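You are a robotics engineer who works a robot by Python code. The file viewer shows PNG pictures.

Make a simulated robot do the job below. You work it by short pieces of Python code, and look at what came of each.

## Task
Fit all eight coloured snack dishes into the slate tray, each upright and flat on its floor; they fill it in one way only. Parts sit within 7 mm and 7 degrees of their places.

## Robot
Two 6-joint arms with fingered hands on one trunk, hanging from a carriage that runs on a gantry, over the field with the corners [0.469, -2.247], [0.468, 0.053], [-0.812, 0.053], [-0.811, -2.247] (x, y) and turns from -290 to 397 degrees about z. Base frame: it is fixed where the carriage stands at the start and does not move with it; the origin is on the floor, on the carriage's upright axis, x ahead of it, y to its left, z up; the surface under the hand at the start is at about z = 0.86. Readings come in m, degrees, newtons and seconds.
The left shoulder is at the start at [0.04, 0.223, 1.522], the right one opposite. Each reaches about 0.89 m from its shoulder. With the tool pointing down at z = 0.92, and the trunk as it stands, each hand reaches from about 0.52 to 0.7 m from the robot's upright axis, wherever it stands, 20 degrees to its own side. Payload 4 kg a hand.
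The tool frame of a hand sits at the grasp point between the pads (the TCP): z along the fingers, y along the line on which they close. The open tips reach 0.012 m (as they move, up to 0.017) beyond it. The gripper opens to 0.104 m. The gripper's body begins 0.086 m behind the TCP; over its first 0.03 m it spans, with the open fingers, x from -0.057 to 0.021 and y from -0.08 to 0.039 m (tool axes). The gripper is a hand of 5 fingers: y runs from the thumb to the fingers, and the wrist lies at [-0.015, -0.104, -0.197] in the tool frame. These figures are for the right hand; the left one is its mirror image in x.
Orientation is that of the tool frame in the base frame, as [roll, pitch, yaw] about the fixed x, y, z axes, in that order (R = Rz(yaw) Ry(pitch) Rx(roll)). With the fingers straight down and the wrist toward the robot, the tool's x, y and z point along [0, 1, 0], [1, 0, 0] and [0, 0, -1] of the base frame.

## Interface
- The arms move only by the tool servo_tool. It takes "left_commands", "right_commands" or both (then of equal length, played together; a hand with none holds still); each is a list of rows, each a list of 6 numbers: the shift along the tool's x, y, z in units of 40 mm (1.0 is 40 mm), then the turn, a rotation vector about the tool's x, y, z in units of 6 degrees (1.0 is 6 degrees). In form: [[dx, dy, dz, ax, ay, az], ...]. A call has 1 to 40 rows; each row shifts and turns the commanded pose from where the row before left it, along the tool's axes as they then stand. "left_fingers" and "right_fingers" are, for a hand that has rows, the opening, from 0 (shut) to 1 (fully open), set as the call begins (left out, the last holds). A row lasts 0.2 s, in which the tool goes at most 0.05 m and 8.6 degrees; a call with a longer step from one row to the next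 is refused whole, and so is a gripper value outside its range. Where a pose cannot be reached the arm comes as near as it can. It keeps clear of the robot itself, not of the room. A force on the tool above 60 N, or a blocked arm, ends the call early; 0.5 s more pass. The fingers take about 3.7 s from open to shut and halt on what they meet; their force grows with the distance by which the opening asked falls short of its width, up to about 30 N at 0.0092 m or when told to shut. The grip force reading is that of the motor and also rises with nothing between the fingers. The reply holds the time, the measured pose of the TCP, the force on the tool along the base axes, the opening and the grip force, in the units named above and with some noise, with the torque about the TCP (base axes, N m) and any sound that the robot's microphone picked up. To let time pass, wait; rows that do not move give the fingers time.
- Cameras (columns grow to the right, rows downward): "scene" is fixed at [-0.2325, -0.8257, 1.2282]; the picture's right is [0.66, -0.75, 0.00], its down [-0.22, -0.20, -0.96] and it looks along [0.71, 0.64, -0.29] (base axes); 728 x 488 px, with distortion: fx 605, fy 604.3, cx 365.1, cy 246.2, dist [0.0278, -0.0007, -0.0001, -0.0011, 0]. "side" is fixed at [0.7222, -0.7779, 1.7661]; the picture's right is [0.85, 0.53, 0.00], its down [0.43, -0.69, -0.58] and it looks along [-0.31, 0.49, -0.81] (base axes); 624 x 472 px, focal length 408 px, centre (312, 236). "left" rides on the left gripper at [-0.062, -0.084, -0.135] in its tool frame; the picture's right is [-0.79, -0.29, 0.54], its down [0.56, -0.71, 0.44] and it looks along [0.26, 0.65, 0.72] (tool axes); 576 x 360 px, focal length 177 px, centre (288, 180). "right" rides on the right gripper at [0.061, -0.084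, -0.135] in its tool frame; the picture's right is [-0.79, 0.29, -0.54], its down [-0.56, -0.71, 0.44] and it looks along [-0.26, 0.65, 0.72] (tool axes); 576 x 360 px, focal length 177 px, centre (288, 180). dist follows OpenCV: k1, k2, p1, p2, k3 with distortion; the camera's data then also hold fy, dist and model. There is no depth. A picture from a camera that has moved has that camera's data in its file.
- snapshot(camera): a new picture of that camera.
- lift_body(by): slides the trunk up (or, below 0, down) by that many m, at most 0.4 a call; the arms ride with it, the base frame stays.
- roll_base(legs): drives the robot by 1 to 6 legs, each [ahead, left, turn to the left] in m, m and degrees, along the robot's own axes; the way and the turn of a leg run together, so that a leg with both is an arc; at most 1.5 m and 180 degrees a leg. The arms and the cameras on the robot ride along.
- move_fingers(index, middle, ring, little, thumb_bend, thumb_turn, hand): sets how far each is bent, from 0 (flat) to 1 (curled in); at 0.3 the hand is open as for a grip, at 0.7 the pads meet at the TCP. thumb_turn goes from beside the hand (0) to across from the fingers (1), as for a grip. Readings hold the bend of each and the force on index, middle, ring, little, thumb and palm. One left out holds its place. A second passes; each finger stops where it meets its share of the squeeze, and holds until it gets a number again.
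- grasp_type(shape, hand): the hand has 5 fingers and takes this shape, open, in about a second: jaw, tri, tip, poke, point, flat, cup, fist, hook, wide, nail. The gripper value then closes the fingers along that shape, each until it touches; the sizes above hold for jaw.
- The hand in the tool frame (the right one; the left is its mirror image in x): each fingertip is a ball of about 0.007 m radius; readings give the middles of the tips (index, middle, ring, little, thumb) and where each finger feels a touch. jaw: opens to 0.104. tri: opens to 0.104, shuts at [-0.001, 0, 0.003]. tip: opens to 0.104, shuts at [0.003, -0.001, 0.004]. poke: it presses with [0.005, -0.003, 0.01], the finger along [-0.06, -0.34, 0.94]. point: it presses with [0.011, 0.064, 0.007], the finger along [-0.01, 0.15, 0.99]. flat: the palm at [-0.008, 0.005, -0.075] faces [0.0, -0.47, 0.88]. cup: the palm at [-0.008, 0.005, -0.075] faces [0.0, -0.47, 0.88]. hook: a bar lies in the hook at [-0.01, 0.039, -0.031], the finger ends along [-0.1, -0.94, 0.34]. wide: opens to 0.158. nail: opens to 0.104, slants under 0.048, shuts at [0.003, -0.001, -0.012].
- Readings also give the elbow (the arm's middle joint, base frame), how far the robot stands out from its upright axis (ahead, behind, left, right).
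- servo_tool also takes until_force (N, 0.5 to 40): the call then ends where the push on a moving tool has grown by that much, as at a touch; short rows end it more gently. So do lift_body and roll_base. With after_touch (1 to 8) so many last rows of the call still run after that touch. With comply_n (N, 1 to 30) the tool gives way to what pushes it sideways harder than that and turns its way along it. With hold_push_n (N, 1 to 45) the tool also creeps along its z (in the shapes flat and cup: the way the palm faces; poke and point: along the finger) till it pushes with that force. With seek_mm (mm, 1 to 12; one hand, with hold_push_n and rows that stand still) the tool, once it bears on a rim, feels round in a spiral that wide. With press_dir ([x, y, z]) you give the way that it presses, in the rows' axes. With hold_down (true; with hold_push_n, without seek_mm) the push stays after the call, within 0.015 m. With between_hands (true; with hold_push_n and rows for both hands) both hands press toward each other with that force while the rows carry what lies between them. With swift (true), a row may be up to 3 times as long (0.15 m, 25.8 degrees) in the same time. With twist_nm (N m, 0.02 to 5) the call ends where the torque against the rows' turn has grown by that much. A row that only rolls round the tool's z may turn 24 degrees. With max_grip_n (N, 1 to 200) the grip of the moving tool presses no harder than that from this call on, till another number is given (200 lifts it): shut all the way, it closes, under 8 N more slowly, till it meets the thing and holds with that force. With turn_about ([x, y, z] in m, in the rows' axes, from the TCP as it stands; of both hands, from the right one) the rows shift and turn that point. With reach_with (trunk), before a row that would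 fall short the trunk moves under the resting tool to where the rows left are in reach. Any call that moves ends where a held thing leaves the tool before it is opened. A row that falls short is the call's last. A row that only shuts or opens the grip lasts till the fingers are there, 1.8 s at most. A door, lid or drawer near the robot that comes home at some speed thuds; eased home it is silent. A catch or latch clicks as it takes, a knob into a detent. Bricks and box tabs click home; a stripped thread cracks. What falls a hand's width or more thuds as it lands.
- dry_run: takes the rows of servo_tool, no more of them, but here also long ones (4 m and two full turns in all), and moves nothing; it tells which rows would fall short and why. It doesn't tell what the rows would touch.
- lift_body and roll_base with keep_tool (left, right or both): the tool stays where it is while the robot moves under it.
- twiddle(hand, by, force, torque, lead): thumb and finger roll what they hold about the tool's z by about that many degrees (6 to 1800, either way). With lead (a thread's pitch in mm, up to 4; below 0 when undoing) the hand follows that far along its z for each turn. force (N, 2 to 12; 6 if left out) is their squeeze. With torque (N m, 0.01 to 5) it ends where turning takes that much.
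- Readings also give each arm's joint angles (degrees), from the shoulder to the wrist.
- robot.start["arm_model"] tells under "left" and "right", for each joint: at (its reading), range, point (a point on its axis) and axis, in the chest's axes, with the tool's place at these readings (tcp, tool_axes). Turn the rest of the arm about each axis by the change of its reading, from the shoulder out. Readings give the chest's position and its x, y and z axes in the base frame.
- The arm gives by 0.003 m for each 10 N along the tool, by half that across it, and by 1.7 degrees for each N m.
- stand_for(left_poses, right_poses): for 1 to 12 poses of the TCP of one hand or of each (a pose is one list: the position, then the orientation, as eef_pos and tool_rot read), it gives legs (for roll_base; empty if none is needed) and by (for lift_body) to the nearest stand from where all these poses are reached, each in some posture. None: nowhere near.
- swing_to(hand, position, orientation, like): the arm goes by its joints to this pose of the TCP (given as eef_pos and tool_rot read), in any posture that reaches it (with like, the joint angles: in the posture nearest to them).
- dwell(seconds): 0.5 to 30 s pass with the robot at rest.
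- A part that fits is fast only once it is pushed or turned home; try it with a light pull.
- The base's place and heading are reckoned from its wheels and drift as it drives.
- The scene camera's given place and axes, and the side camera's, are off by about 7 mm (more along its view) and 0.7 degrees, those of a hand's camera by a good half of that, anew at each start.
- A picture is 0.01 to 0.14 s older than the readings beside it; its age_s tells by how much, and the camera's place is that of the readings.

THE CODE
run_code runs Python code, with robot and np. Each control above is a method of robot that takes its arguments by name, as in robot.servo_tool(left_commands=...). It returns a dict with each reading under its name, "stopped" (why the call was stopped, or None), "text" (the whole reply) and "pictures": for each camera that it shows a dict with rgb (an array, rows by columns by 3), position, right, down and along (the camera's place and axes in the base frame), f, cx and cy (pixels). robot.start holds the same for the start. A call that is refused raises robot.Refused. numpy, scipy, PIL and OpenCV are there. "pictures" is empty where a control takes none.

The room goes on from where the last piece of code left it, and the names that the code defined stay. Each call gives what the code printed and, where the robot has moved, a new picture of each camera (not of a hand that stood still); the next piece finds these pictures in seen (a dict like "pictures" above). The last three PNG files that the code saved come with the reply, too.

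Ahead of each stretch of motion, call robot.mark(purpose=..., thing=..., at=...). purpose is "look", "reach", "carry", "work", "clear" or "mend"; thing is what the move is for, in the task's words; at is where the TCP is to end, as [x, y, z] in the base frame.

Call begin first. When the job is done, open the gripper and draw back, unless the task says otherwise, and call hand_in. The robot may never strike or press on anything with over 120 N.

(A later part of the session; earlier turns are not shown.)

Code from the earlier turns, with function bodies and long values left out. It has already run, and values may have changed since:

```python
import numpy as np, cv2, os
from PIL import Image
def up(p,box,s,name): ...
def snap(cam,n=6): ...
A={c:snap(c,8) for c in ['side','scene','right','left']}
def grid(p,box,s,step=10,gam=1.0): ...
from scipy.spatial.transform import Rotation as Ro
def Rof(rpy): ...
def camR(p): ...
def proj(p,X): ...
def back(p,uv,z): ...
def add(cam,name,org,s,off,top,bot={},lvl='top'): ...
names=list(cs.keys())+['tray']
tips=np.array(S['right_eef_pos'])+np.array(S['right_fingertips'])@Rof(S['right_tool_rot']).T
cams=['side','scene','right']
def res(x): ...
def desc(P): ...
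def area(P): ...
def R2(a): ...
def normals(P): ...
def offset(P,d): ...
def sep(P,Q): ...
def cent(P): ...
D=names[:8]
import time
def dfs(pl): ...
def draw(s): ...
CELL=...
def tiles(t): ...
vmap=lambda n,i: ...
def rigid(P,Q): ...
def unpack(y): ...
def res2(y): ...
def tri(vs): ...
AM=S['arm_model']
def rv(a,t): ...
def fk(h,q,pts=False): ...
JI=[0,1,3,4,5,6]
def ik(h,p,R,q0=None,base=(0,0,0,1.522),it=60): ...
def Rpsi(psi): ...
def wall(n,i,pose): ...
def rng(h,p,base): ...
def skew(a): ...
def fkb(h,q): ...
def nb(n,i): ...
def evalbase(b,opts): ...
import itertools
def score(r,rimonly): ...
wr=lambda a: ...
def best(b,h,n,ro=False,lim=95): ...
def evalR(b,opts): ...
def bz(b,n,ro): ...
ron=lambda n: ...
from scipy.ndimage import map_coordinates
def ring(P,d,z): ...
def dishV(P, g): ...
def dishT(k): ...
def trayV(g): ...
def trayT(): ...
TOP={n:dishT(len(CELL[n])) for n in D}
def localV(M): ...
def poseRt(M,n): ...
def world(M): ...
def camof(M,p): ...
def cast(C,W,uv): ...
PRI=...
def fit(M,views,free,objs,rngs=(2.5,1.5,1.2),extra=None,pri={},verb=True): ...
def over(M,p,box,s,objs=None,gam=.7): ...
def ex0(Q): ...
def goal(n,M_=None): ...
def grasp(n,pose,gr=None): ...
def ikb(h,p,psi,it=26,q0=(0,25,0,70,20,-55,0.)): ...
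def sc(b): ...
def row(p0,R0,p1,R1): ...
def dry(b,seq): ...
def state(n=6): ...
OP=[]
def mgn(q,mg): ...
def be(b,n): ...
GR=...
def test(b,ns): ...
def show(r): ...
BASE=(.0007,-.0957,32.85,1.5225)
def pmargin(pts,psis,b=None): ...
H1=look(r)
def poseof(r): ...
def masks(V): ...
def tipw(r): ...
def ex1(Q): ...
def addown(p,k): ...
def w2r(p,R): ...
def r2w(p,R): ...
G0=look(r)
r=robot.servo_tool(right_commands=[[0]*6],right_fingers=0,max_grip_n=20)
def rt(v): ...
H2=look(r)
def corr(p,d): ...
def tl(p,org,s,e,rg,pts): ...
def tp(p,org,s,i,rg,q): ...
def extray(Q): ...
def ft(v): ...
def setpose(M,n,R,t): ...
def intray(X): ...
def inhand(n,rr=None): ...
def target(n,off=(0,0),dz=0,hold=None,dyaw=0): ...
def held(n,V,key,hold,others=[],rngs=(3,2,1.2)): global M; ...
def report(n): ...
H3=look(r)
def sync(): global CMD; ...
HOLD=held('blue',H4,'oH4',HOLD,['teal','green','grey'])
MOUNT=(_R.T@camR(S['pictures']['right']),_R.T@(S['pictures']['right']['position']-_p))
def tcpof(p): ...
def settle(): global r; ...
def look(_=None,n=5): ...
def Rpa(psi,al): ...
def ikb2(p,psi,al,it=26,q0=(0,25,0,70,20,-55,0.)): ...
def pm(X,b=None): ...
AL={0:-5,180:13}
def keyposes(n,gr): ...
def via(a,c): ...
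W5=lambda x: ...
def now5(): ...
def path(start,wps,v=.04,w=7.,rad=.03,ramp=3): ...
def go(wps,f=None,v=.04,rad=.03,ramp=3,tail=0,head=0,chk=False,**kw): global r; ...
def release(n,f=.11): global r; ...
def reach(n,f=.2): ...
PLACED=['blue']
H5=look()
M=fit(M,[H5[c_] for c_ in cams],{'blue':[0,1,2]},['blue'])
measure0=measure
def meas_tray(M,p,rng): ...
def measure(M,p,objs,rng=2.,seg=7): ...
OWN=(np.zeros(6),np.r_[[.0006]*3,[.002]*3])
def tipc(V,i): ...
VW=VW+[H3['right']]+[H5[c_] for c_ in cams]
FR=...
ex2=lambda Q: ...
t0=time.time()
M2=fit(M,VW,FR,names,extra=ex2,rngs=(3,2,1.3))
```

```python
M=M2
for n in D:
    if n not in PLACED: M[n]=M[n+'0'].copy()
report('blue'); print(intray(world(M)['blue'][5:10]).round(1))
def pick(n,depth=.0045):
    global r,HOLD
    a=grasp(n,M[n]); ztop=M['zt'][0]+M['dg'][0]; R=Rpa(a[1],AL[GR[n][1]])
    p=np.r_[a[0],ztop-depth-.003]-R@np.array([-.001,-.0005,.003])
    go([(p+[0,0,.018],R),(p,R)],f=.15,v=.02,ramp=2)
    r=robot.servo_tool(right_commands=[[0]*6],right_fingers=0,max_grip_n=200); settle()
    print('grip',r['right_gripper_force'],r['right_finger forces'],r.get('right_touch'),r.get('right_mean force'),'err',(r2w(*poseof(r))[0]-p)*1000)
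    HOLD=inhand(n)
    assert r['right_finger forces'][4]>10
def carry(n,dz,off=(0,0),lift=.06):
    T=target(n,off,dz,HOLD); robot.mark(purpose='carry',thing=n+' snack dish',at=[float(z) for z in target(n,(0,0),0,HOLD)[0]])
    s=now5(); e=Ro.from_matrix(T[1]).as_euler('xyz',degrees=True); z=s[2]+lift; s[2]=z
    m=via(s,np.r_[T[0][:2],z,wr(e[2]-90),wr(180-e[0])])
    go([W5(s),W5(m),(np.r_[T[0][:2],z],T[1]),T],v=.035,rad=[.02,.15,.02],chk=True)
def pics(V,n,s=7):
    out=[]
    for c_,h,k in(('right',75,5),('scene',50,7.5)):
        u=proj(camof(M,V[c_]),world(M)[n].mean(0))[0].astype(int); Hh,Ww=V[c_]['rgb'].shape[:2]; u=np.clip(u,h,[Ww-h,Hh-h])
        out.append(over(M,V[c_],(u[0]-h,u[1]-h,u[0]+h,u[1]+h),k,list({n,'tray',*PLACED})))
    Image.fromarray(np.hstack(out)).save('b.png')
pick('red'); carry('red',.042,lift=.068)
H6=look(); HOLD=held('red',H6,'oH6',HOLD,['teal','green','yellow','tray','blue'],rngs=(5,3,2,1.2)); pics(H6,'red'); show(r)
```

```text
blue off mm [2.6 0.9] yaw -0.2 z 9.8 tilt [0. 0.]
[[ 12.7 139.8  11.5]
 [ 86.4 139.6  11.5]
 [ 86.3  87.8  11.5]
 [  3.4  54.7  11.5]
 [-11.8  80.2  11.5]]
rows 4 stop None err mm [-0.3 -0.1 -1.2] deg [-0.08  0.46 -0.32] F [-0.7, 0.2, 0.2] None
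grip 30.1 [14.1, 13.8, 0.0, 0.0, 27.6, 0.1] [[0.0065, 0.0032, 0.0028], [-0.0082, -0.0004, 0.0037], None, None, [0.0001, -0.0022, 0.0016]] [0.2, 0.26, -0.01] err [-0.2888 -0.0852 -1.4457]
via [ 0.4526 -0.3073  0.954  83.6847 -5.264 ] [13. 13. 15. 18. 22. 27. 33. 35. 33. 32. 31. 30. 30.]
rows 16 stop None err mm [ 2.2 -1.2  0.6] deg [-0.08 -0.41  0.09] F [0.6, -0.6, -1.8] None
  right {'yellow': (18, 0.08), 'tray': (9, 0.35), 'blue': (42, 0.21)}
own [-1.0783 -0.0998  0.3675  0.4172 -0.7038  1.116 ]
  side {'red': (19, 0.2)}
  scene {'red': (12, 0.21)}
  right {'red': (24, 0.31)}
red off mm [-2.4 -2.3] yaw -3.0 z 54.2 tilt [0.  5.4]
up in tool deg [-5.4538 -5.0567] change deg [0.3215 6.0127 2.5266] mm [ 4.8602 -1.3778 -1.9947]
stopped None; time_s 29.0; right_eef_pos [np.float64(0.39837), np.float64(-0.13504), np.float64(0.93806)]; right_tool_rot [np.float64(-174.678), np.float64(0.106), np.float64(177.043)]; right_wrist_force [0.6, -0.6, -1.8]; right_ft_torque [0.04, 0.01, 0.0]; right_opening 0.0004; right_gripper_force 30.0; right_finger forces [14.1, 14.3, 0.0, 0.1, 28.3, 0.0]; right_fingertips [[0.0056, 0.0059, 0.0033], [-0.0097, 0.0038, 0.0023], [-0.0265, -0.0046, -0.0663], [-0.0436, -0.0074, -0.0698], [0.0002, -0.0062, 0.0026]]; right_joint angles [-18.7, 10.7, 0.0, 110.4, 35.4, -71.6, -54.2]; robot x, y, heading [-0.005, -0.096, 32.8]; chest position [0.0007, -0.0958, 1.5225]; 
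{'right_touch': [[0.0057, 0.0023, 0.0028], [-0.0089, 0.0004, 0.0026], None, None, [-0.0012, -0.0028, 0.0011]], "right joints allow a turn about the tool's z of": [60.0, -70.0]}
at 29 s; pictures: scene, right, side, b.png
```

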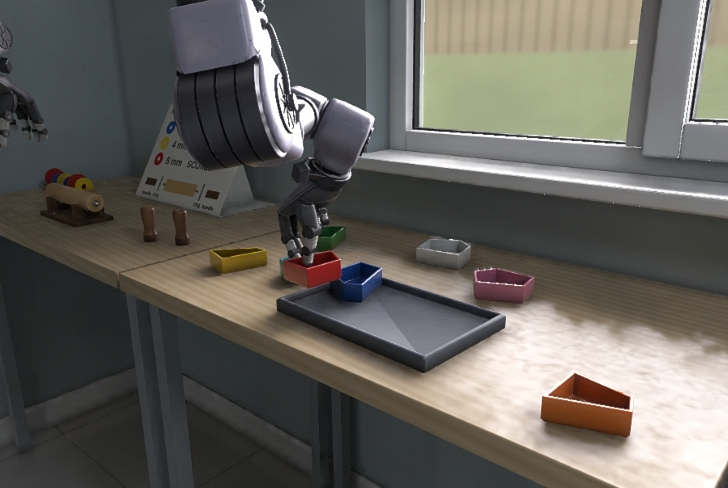

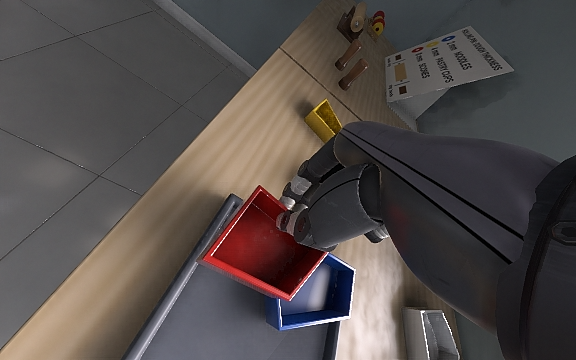

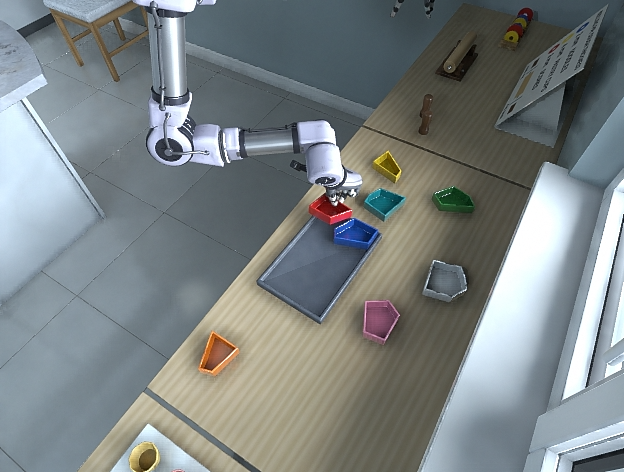

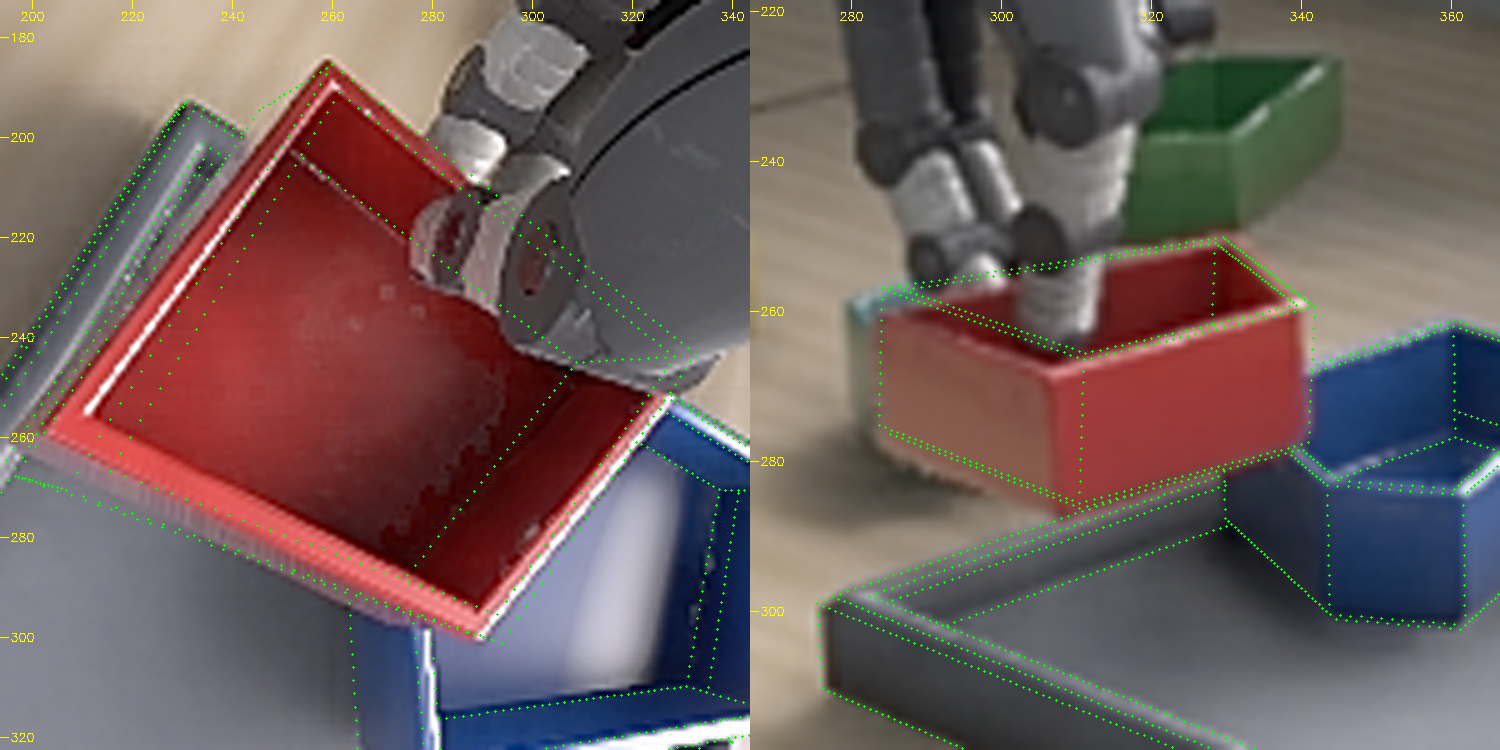

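```python
HUE={'red':(0,9),'orange':(13,7),'yellow':(26,6),'green':(62,18),'teal':(92,9),'blue':(111,8),'pink':(167,9)}
def coarse(n,V,hold):
    p,R=r2w(*poseof(V['r'])); L=localV(M)[n][:3*len(CELL[n])]; data=[]
    for c_ in cams:
        h=cv2.cvtColor(V[c_]['rgb'],cv2.COLOR_RGB2HSV).astype(int); m=(np.abs((h[...,0]-HUE[n][0]+90)%180-90)<=HUE[n][1])&(h[...,1]>(115 if n in('orange','yellow') else 60))&(h[...,2]>25)
        C=camof(M,V[c_]); u=proj(C,p+R@hold[1])[0].astype(int); k={'right':110,'scene':60,'side':40}[c_]; x0_,y0_=max(0,u[0]-k),max(0,u[1]-k); sl=np.s_[y0_:u[1]+k,x0_:u[0]+k]
        sc_=np.where(V[c_]['mask'][sl]>0,0,np.where(m[sl],1.,-1.)).astype(np.float32); data.append((C,sc_,np.array([x0_,y0_]),1 if c_=='right' else 2))
    g=np.array([0,0,.003])
    def H(v):
        Rr=Ro.from_rotvec(np.radians(v[:3])).as_matrix(); return Rr@hold[0],g+Rr@(hold[1]-g)+v[3:]/1000
    def cost(v):
        Rh,th=H(v); X=(L@Rh.T+th)@R.T+p; s=0
        for C,sc_,o,w in data:
            im=np.zeros(sc_.shape,np.uint8); cv2.fillConvexPoly(im,cv2.convexHull(np.round((proj(C,X)-o-.5)*16).astype(np.int32)),255,cv2.LINE_AA,4); s-=w*(im*sc_).sum()/255
        return s+12*(v[3:]**2).sum()
    from scipy.optimize import minimize
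    st=min((np.array([a_,0,b_,0,0,0.]) for a_ in range(-12,13,4) for b_ in range(-15,16,3)),key=cost)
    s=minimize(cost,st,method='Nelder-Mead',options=dict(initial_simplex=np.vstack([st,st+np.diag([3,3,3,1,1,1])]),xatol=.1,fatol=1,maxfev=600)); print('coarse',s.x.round(1)); return H(s.x)
a=grasp('red',M['red0']); R=Rpa(a[1],-5); p=np.r_[a[0],M['zt'][0]+M['dg'][0]-.009]-R@np.array([-.001,-.0005,.003]); Rd,t=poseRt(M,'red0'); HOLD0=(R.T@Rd,R.T@(t-p))
HOLD=held('red',H6,'oH6',coarse('red',H6,HOLD0),['grey','yellow','tray','blue']); pics(H6,'red')
Image.fromarray(np.hstack([grid(H6['right'],(280,240,380,360),8,gam=.7),over(M,H6['right'],(280,240,380,360),8)])).save('a.png')
Image.fromarray(np.hstack([grid(H5['side'],(320,200,390,270),12,gam=.7),over(M,H5['side'],(320,200,390,270),12,['tray','blue'])])).save('c.png')
```

```text
coarse [ 1.4  1.6  7.6 -0.8  0.6  0.2]
  right {'grey': (31, 0.16), 'yellow': (18, 0.07), 'tray': (8, 0.42), 'blue': (42, 0.18)}
own [-1.2529 -0.3606  0.4128 -0.7006  0.1845  1.699 ]
  side {'red': (20, 0.24)}
  scene {'red': (17, 0.06)}
  right {'red': (41, 0.28)}
red off mm [-1.9 -2.5] yaw -7.6 z 52.1 tilt [-2.7  1. ]
up in tool deg [-1.0152 -2.599 ] change deg [ 1.0157 -0.0634 -0.3437] mm [ 0.7932 -1.1851  0.729 ]
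at 29 s; pictures: b.png, a.png, c.png
```

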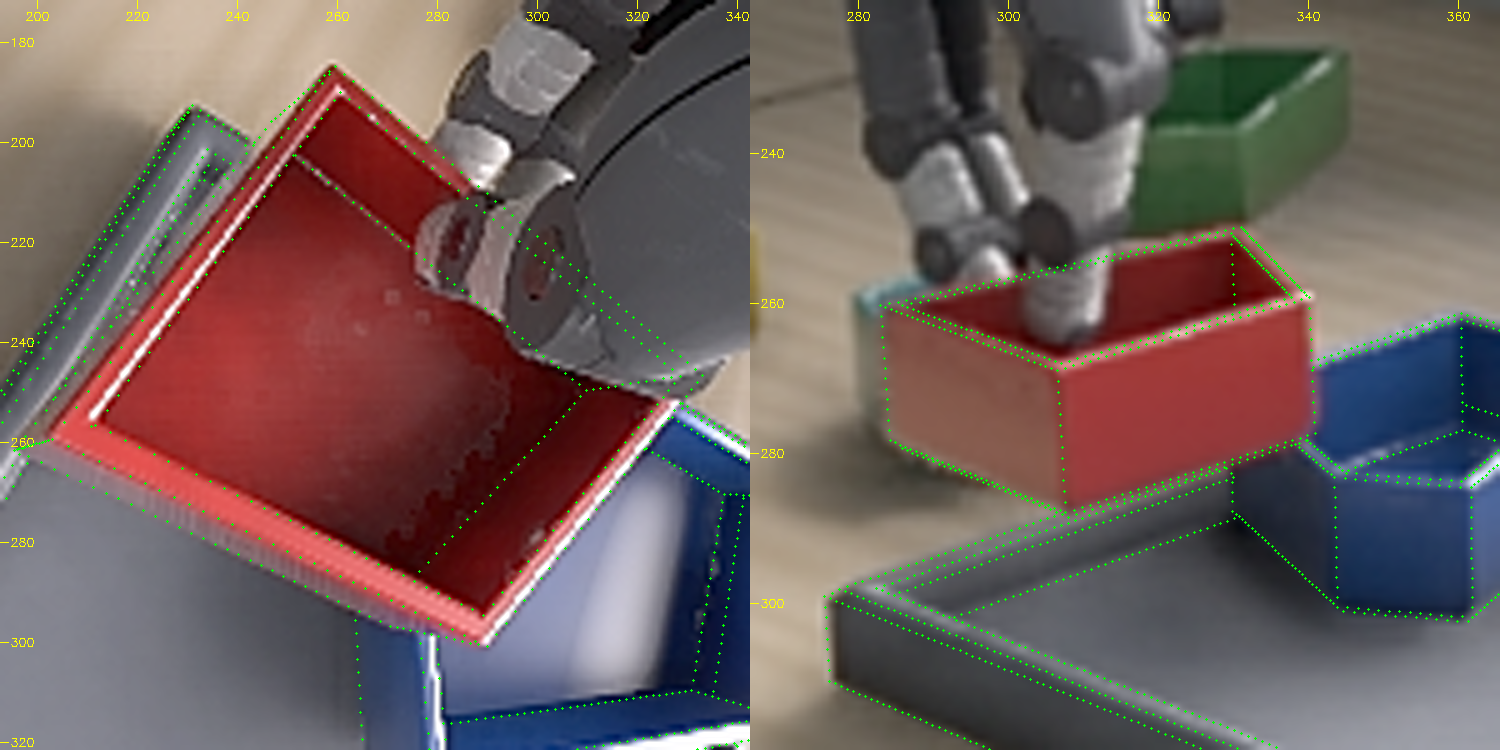

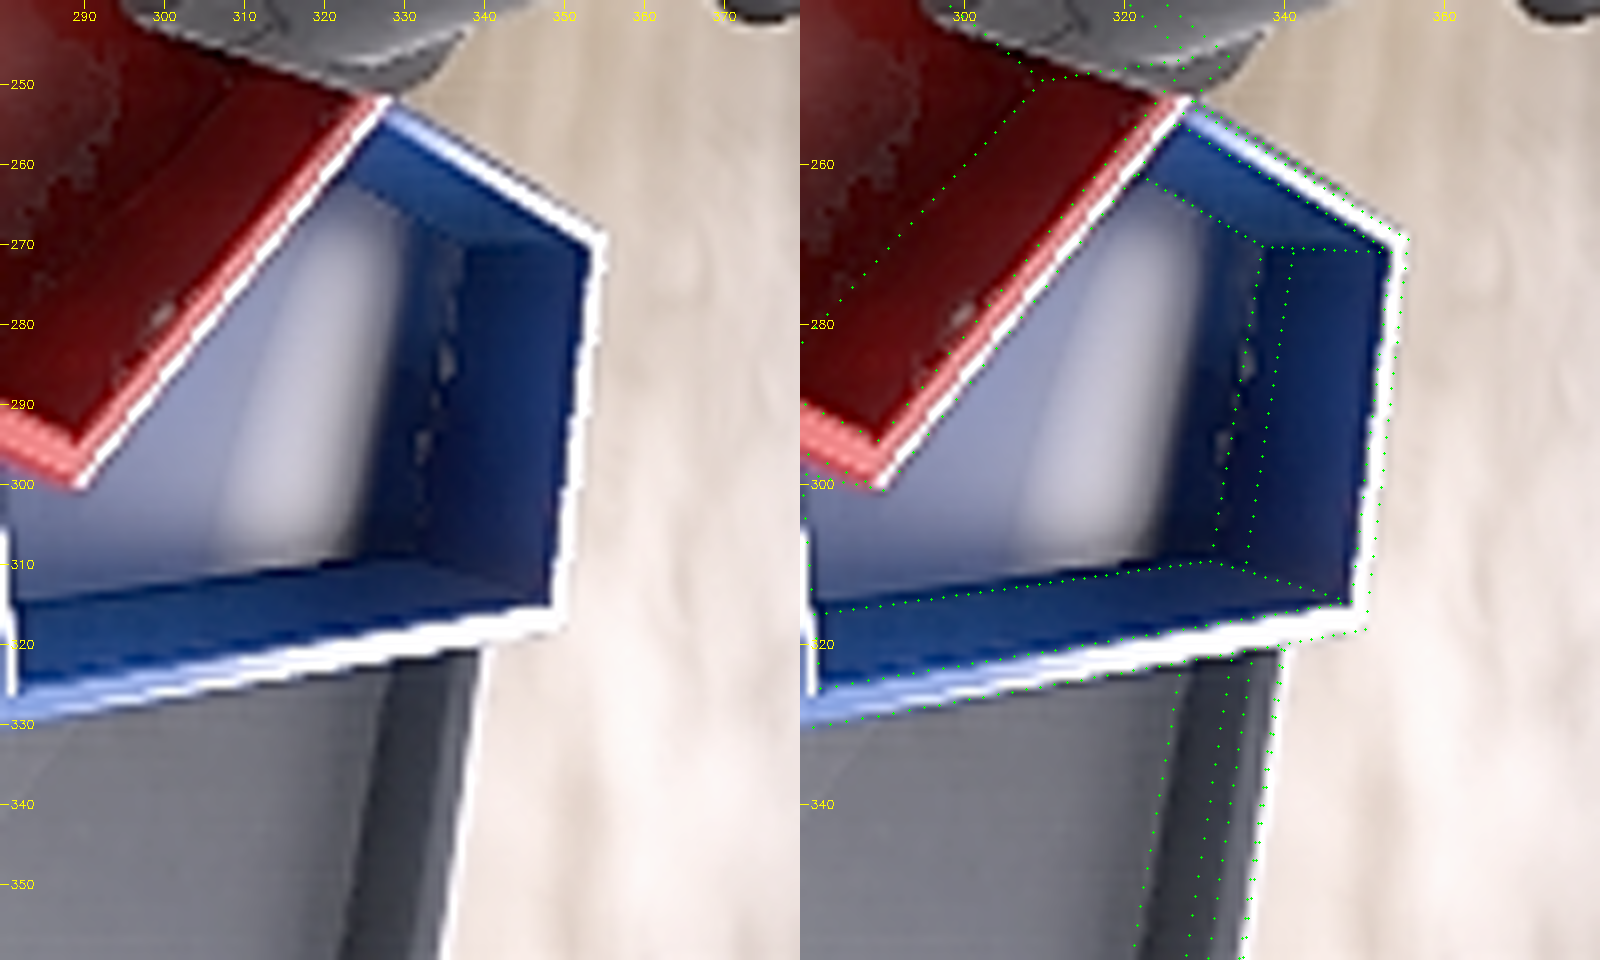

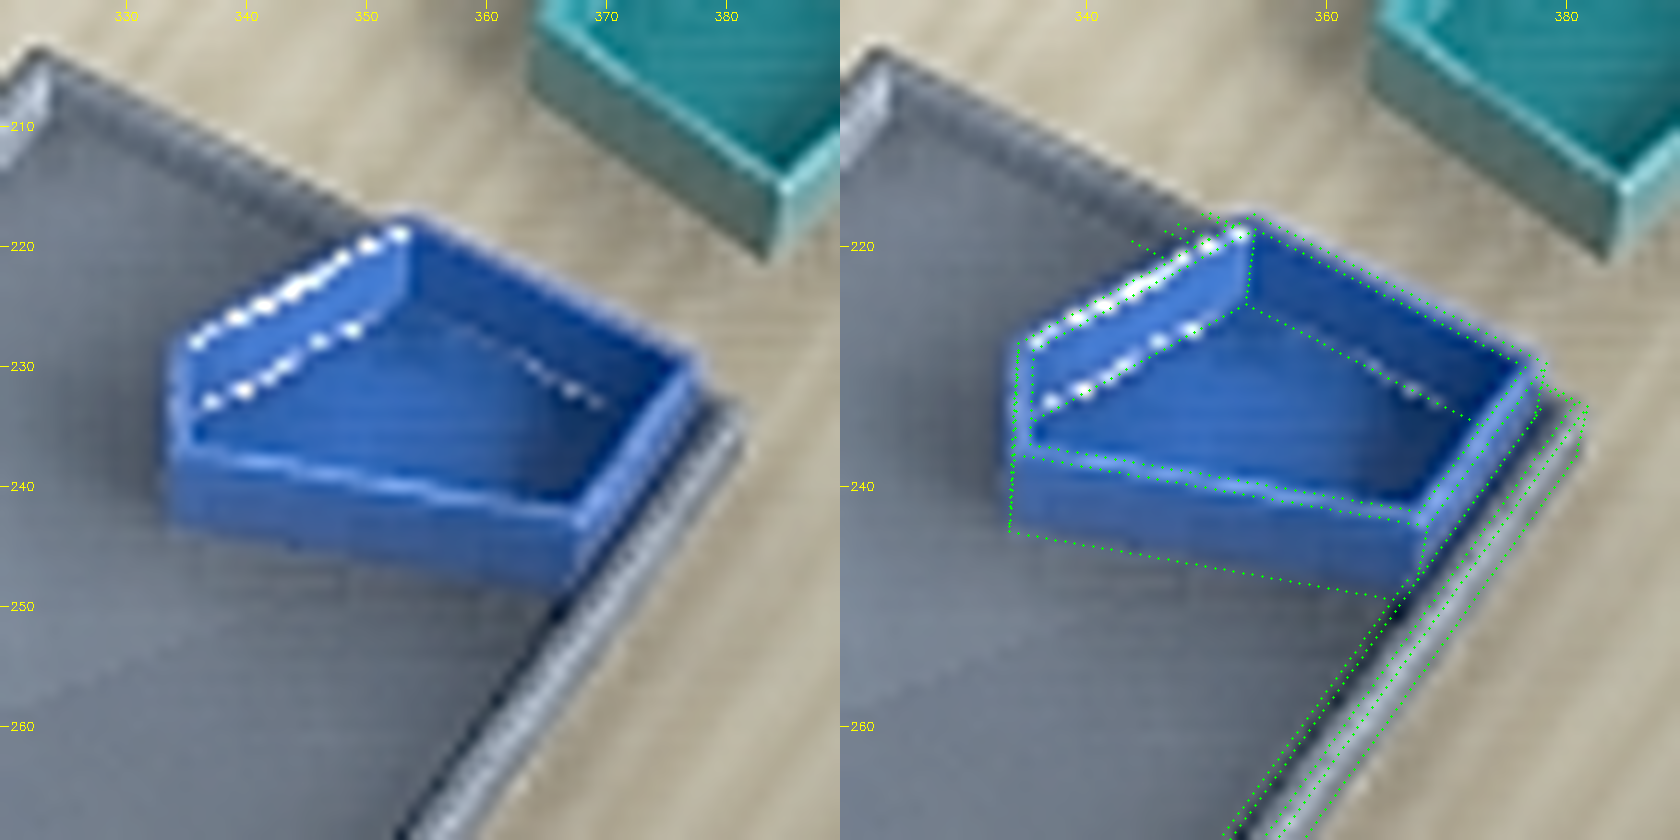

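```python
tl(H6['right'],(280,240),8,1,[5],[(388,660),(362,810),(337,955)])
def measure(M,p,objs,rng=2.,seg=7):
    t=meas_tray(M,p,max(rng,1.5)) if 'tray' in objs else []
    if p['cam']!='side': t=[e for e in t if (e[1],e[2]) not in((5,6),(9,10))]
    return measure0(M,p,[o for o in objs if o!='tray'],rng,seg)+t
for c_ in('scene','side'): H6[c_]['skip']=[n for n in names if n not in('blue','red')]
VW=[p for p in VW if p is not G0['right'] and p is not H5['side'] and p is not H5['scene']]+[H6[c_] for c_ in cams]
FR.pop('oG0'); FR.update(red=None,oH6=None)
def ex3(Q):
    X=(world(Q)['blue'][5:10,:2]-Q['tray'][:2])@R2(Q['tray'][2])
    return np.r_[ex2(Q),np.maximum(0,X.max(0)-Q['tg'][:2]/2+Q['tg'][4]-.0002)/.0003,(Q['blue'][3]-Q['tg'][6])/.0003]
t0=time.time();M2=fit(M,VW,FR,names,extra=ex3,rngs=(2,1.3));print(time.time()-t0)
for k in FR: print(k,M2[k]*1000)
M=M2
for n in D:
    if n not in PLACED+['red']: M[n]=M[n+'0'].copy()
report('blue'); print(intray(world(M)['blue'][5:10]).round(1)); report('red')
```

```text
side {'yellow': (21, 0.08), 'teal': (24, 0.09), 'green': (25, 0.13), 'grey': (26, 0.2), 'pink': (18, 0.1), 'red': (23, 0.29), 'orange': (36, 0.12), 'blue': (19, 0.16), 'tray': (60, 0.09)}
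  scene {'yellow': (33, 0.13), 'teal': (29, 0.18), 'green': (17, 0.15), 'grey': (24, 0.16), 'pink': (39, 0.1), 'red': (49, 0.09), 'orange': (67, 0.05), 'blue': (37, 0.23), 'tray': (57, 0.05)}
  right {'yellow': (5, 0.33), 'teal': (53, 0.11), 'green': (17, 0.15), 'grey': (20, 0.07), 'pink': (24, 0.08), 'red': (11, 0.18), 'orange': (12, 0.16), 'blue': (3, 0.04), 'tray': (51, 0.14)}
  right {'yellow': (50, 0.06), 'teal': (47, 0.13), 'green': (17, 0.18), 'grey': (14, 0.06), 'blue': (27, 0.12), 'tray': (30, 0.14)}
  right {'pink': (85, 0.27), 'blue': (17, 0.19)}
  right {'teal': (90, 0.24), 'green': (22, 0.1), 'grey': (34, 0.07), 'tray': (50, 0.09)}
  right {'teal': (93, 0.22), 'green': (38, 0.11), 'grey': (29, 0.15), 'tray': (39, 0.1)}
  right {'teal': (1, 0.27), 'green': (11, 0.08), 'grey': (26, 0.05), 'pink': (5, 0.23), 'red': (41, 0.22), 'blue': (37, 0.13), 'tray': (30, 0.06)}
  side {'red': (20, 0.16), 'blue': (28, 0.17)}
  scene {'red': (18, 0.18), 'blue': (24, 0.25)}
  right {'yellow': (18, 0.1), 'grey': (31, 0.06), 'red': (43, 0.32), 'blue': (41, 0.16), 'tray': (6, 0.21)}
23.16594910621643
yellow0 [ 441.6986  103.76   -269.6246    0.        0.        0.    ]
teal0 [ 496.7229  -35.7728 -234.8705    0.        0.        0.    ]
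green0 [656.9783  77.9583 855.7658   0.       0.       0.    ]
grey0 [ 732.1787 -179.0647  128.432     0.        0.        0.    ]
pink0 [  639.5731  -358.7603 -1439.7583     0.         0.         0.    ]
red0 [ 496.3975 -501.9312 -511.7028    0.        0.        0.    ]
orange0 [ 370.2089 -611.6325 1544.7563    0.        0.        0.    ]
blue0 [ 729.5518 -490.7128  147.8288    0.        0.        0.    ]
blue [ 482.1298 -171.8875  -47.9068    9.919     0.        0.    ]
tray [ 437.3332 -275.2664  -47.9355    0.        0.        0.    ]
til [ 169.0147  278.9663    8.5117    9.8967  -44.5088    7.5411   85.3466  -67.8507  -22.7361   69.8196    0.8051 -106.9798    8.8997  -67.4588  -15.2259
  -15.6593   11.2579   19.9229    0.5465   51.8152  -15.1009   79.0863    1.0024]
dg [31.226   3.3129  3.7074  1.9328]
tg [189.5113 299.7942  19.6696  21.0597   9.9243   2.1651   9.6745]
zt [860.882]
c_side [-0.355  -5.6057  9.4992  2.548  -0.6686 10.7609  1.4718]
c_scene [ 2.5253 -6.5481  8.2844  9.9077 -0.7209 11.3291 -0.0875]
c_right [-0.4992  1.9394  6.5449 -3.0159 -0.7217  0.8074 -0.036 ]
b1 [ 0.8746 -1.8075  0.8147]
oA [-0.3328  0.1344 -0.07    0.0541 -0.6322  0.2039]
oB [-0.567   0.4316 -0.1824  0.1801 -2.74   -0.8239]
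oH1 [-0.1042  0.2728 -0.0973 -0.4133 -0.7618 -0.3493]
oH2 [-0.608  -0.1406  0.1766  0.2821  0.5479 -0.44  ]
oH3 [-0.065  -0.9805  0.1096  0.6757 -0.6732  1.038 ]
oH5 [ 0.5553  0.4751 -0.2875 -2.26    0.0698 -0.1531]
red [ 394.2525 -163.7023 -177.2383   52.2979  -46.286    26.2665]
oH6 [-0.853   0.1145  0.4479  0.5237 -0.0342  0.6993]
blue off mm [1.8 1.4] yaw 0.0 z 9.9 tilt [0. 0.]
[[ 12.4 139.9  11.9]
 [ 85.3 139.9  11.9]
 [ 85.3  87.4  11.9]
 [  2.8  54.5  11.9]
 [-12.2  80.6  11.9]]
red off mm [-3.4 -2.6] yaw -7.4 z 52.3 tilt [-2.7  1.5]
at 29 s; pictures: none, as the robot has not moved
```

```python
HOLD=inhand('red',H6['r'])
go([target('red',(-.002,.001),.037,HOLD),target('red',(-.0012,0),.017,HOLD)],v=.012,rad=.006,ramp=2,chk=True)
H7=look(); HOLD=held('red',H7,'oH7',HOLD,['grey','yellow','tray','blue']); pics(H7,'red')
def gaps(n):
    W=world(M); P={m:intray(W[m][len(CELL[m]):2*len(CELL[m])])[:,:2] for m in PLACED+[n]}; h=(M['tg'][:2]/2-M['tg'][4])*1000
    g={m:round(sep(P[n],P[m]),1) for m in PLACED if m!=n}; g.update(zip(['+x','+y'],(h-P[n].max(0)).round(1))); g.update(zip(['-x','-y'],(h+P[n].min(0)).round(1)))
    print('gaps',n,{k:float(v) for k,v in g.items() if v<12})
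gaps('red')
```

```text
rows 5 stop None err mm [-3.3  1.6 -1. ] deg [ 0.11  0.18 -0.11] F [0.4, 0.1, -0.5] None
  right {'grey': (8, 0.1), 'yellow': (4, 0.28), 'tray': (5, 0.25), 'blue': (50, 0.13)}
own [ 0.9026  1.2551 -0.2784 -2.1551  0.6817 -1.3325]
  side {'red': (13, 0.42)}
  scene {'red': (15, 0.27)}
  right {'red': (48, 0.22)}
red off mm [-6.2  0.3] yaw -0.1 z 26.8 tilt [0.1 1.1]
up in tool deg [-2.3546 -2.6079] change deg [-0.0138  0.8799 -0.0404] mm [ 1.5824 -1.0656 -1.0832]
gaps red {'blue': 8.8, '+y': 1.2, '-x': -4.9}
at 30 s; pictures: scene, right, side, b.png
```

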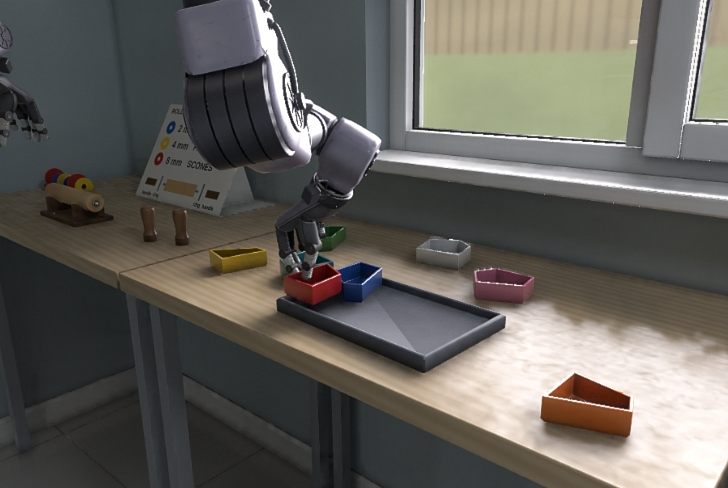

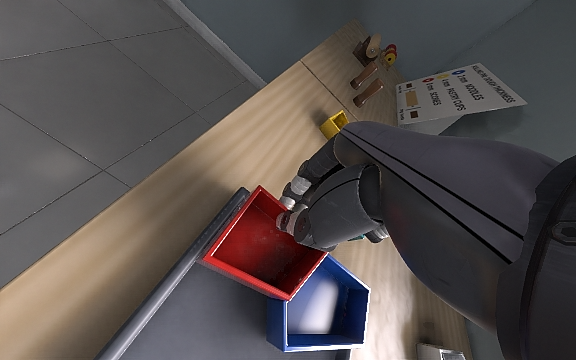

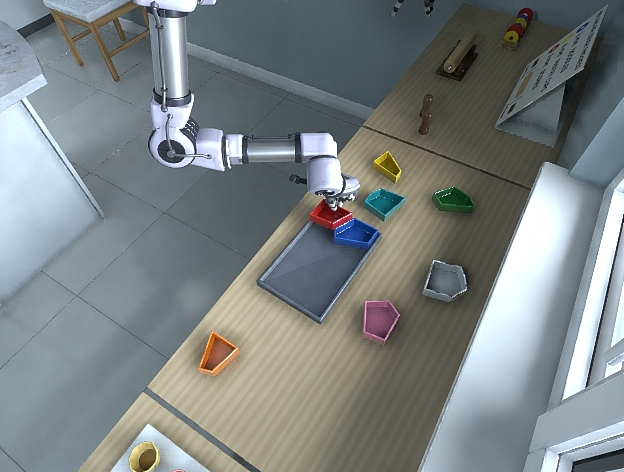

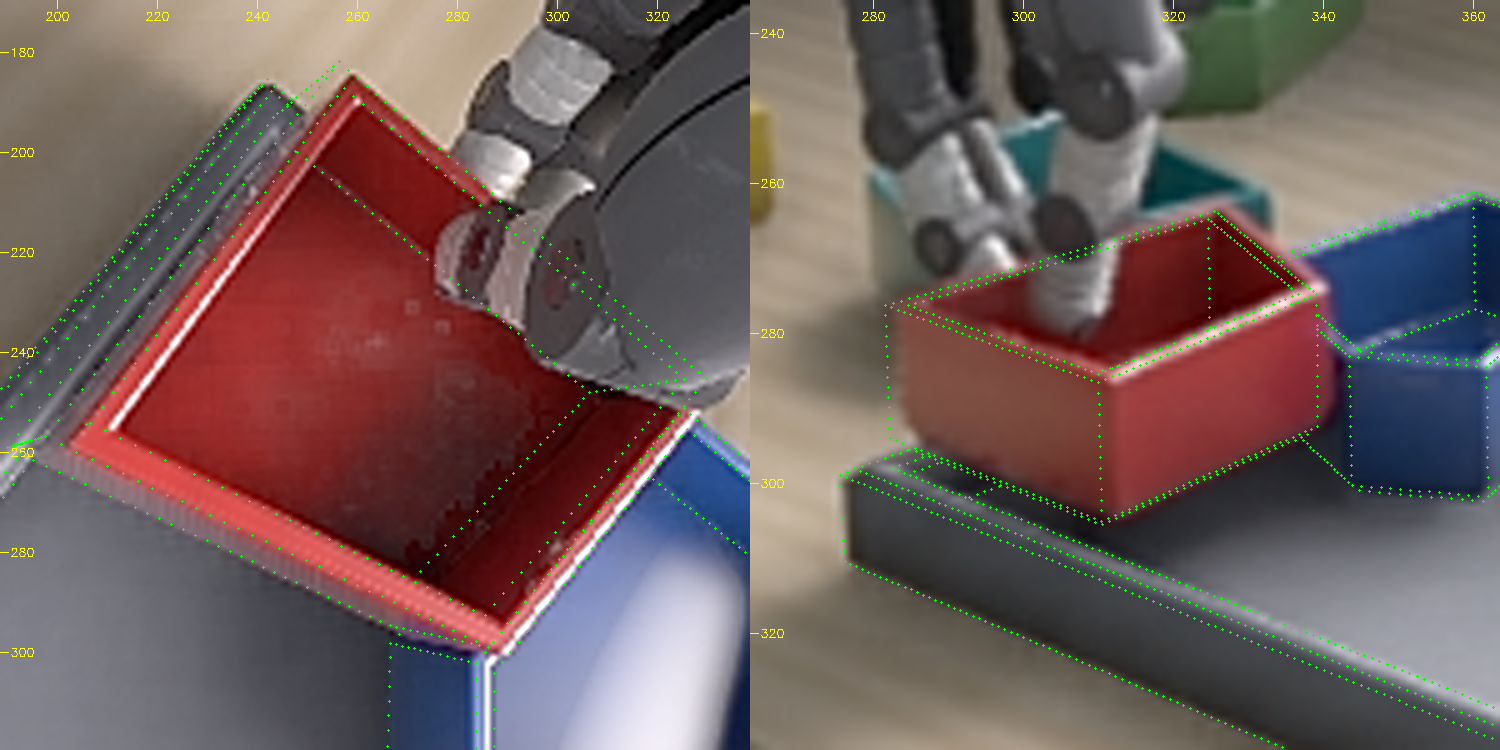

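```python
def truetcp(V):
    C=camof(M,V['right']); d=M['c_right']; R=camR(C)@Ro.from_rotvec(d[3:6]).as_matrix().T
    q={'position':C['position']-R@d[:3]}; q['right'],q['down'],q['along']=R.T; return tcpof(q)
def inhand2(n,V):
    p,R=truetcp(V); Rd,t=poseRt(M,n); return R.T@Rd,R.T@(t-p)
def register(V,key,others):
    global M
    addown(V['right'],key); PRI[key]=(np.zeros(6),np.r_[[.0012]*3,[.003]*3])
    M=fit(M,[V['right']],{key:None},others,rngs=(3,2,1.3)); print('own',M[key]*1000)
    p,R=w2r(*truetcp(V)); V['r']=dict(V['r'],right_eef_pos=p,right_tool_rot=Ro.from_matrix(R).as_euler('xyz',degrees=True))
def held(n,V,key,hold,co=True,rngs=(1.6,1.2,1.2)):
    global M
    p,R=r2w(*poseof(V['r'])); setpose(M,n,R@hold[0],p+R@hold[1]); others=[m for m in names if m!=n]; register(V,key,others)
    h=coarse(n,V,hold) if co else hold; p,R=truetcp(V); setpose(M,n,R@h[0],p+R@h[1])
    for c_ in('scene','side'): V[c_]['skip']=others
    M=fit(M,[V[c_] for c_ in cams],{n:None,key:None},names,rngs=rngs); report(n); gaps(n)
    Rh,th=inhand2(n,V); print('up in tool deg',np.degrees(np.arcsin(Rh[:2,2])),'change deg',np.degrees(Ro.from_matrix(Rh@hold[0].T).as_rotvec()),'mm',(th-hold[1])*1000)
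    return Rh,th
M['red']=np.array([394.2525,-163.7023,-177.2383,52.2979,-46.286,26.2665])/1000
HOLD=held('red',H7,'oH7',inhand2('red',H6),co=False); pics(H7,'red')
for V in(H1,H2,H3,H5,H6,H7):
    q=V['r']['right_joint angles']; pf=Rof([0,0,BASE[2]])@fk('right',q)[0]+[BASE[0],BASE[1],BASE[3]]; pt=w2r(*truetcp(V))[0]
    print((tcpof(V['right'])[0]-pt)*1000,(pf-pt)*1000,[l for l in V['r']['text'].split('\n') if l.startswith('right_eef')],pt)
```

```text
right {'yellow': (5, 0.15), 'grey': (8, 0.09), 'blue': (57, 0.13), 'tray': (5, 0.19)}
own [ 1.0983  1.5398 -0.3554 -1.1409  0.0885 -0.9951]
  side {'red': (14, 0.16)}
  scene {'red': (23, 0.16)}
  right {'yellow': (3, 0.09), 'grey': (7, 0.09), 'red': (53, 0.28), 'blue': (56, 0.22), 'tray': (5, 0.11)}
red off mm [-2.2  0.5] yaw -0.2 z 26.9 tilt [ 0.  -0.1]
gaps red {'blue': 5.1, '+y': 0.9, '-x': -1.0}
up in tool deg [-1.2726 -2.5085] change deg [ 0.058  -0.1581  0.1708] mm [ 0.0432 -0.0503 -0.0998]
[ 0.3607 -0.0994  0.1849] [ 2.2535 -1.1678  0.2809] ['right_eef_pos: [0.696, -0.4838, 0.924]'] [ 0.6948 -0.4822  0.9244]
[-0.2927 -0.3643  0.3265] [ 0.7271 -1.591  -0.4438] ['right_eef_pos: [0.4486, -0.1565, 0.9226]'] [ 0.4496 -0.155   0.9225]
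[-0.9041 -0.4296 -0.4946] [ 1.1881 -0.6206  0.2033] ['right_eef_pos: [0.4416, -0.1591, 0.9088]'] [ 0.4407 -0.1583  0.9085]
[-0.4096  0.9627 -0.2566] [ 1.4388 -2.0004 -0.5403] ['right_eef_pos: [0.5087, -0.4812, 0.9191]'] [ 0.5083 -0.4789  0.9196]
[0.5586 0.0224 0.8239] [ 0.7814 -1.6365  0.1891] ['right_eef_pos: [0.3967, -0.1365, 0.9369]'] [ 0.3978 -0.1351  0.9372]
[-1.9276  1.0875 -0.2327] [ 1.0587 -2.4019  0.5635] ['right_eef_pos: [0.396, -0.1343, 0.9134]'] [ 0.3953 -0.1329  0.9131]
at 30 s; pictures: b.png
```

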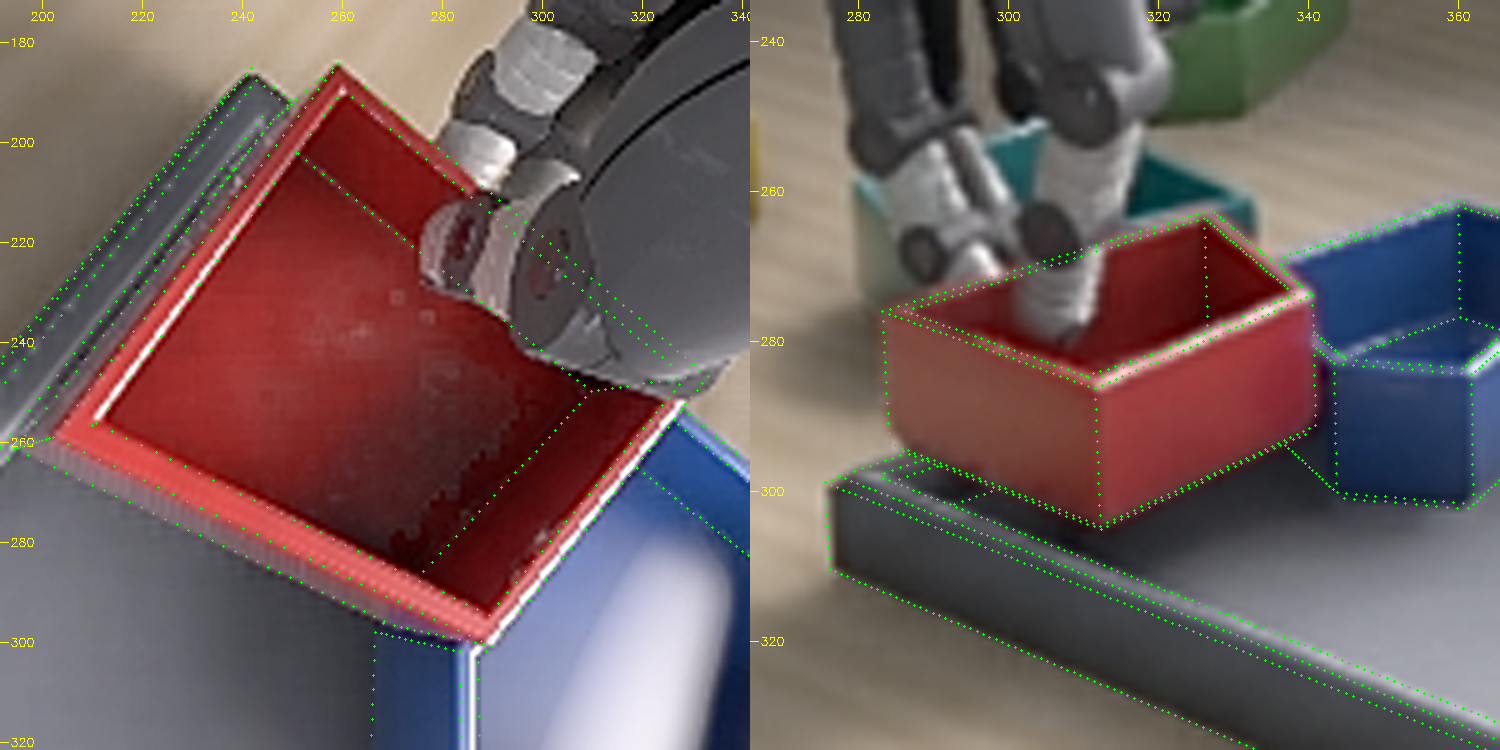

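```python
def go(wps,f=None,v=.04,rad=.03,ramp=3,tail=0,head=0,chk=False,frm=None,**kw):
    global r
    settle(); st=w2r(*truetcp(frm)) if frm else poseof(r)
    rows=[[0]*6]*head+path(st,[w2r(*w) for w in wps],v=v,rad=rad,ramp=ramp)+[[0]*6]*tail
    if chk:
        t=robot.dry_run(right_commands=rows)['text']; assert t.startswith('every row'),t
    if f is not None: kw['right_fingers']=f
    r=robot.servo_tool(right_commands=rows,**kw); settle(); p,R=r2w(*poseof(r))
    print('rows',len(rows),'stop',r['stopped'],'err mm',((p-wps[-1][0])*1000).round(1),'deg',np.degrees(Ro.from_matrix(R@wps[-1][1].T).as_rotvec()).round(2),'F',r['right_wrist_force'],r.get('right_mean force'))
go([target('red',(.0004,.0003),.013,HOLD),target('red',(.0002,.0006),-.0007,HOLD)],v=.005,rad=.002,ramp=1,tail=2,frm=H7,until_force=5)
H8=look(); HOLD=held('red',H8,'oH8',HOLD,co=False); pics(H8,'red')
```

```text
rows 7 stop None err mm [-1.1 -0.   1.5] deg [0.21 0.08 0.23] F [-0.3, -0.9, 1.8] [-0.65, -0.07, 1.41]
  right {'yellow': (8, 0.28), 'grey': (4, 0.14), 'blue': (49, 0.12), 'tray': (5, 0.14)}
own [ 0.4902  0.8365  0.9901 -2.9632 -0.5917 -1.1581]
  side {'red': (13, 0.17)}
  scene {'red': (21, 0.14)}
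  right {'yellow': (8, 0.29), 'grey': (4, 0.18), 'red': (66, 0.25), 'blue': (49, 0.15), 'tray': (5, 0.05)}
red off mm [0.3 0.3] yaw 0.2 z 9.8 tilt [-0.   0.2]
gaps red {'blue': 2.9, '+y': 1.0, '-x': 1.6}
up in tool deg [-1.5258 -2.4383] change deg [ 0.0699  0.2529 -0.0118] mm [ 0.2973 -0.1161 -0.4299]
at 32 s; pictures: scene, right, side, b.png
```

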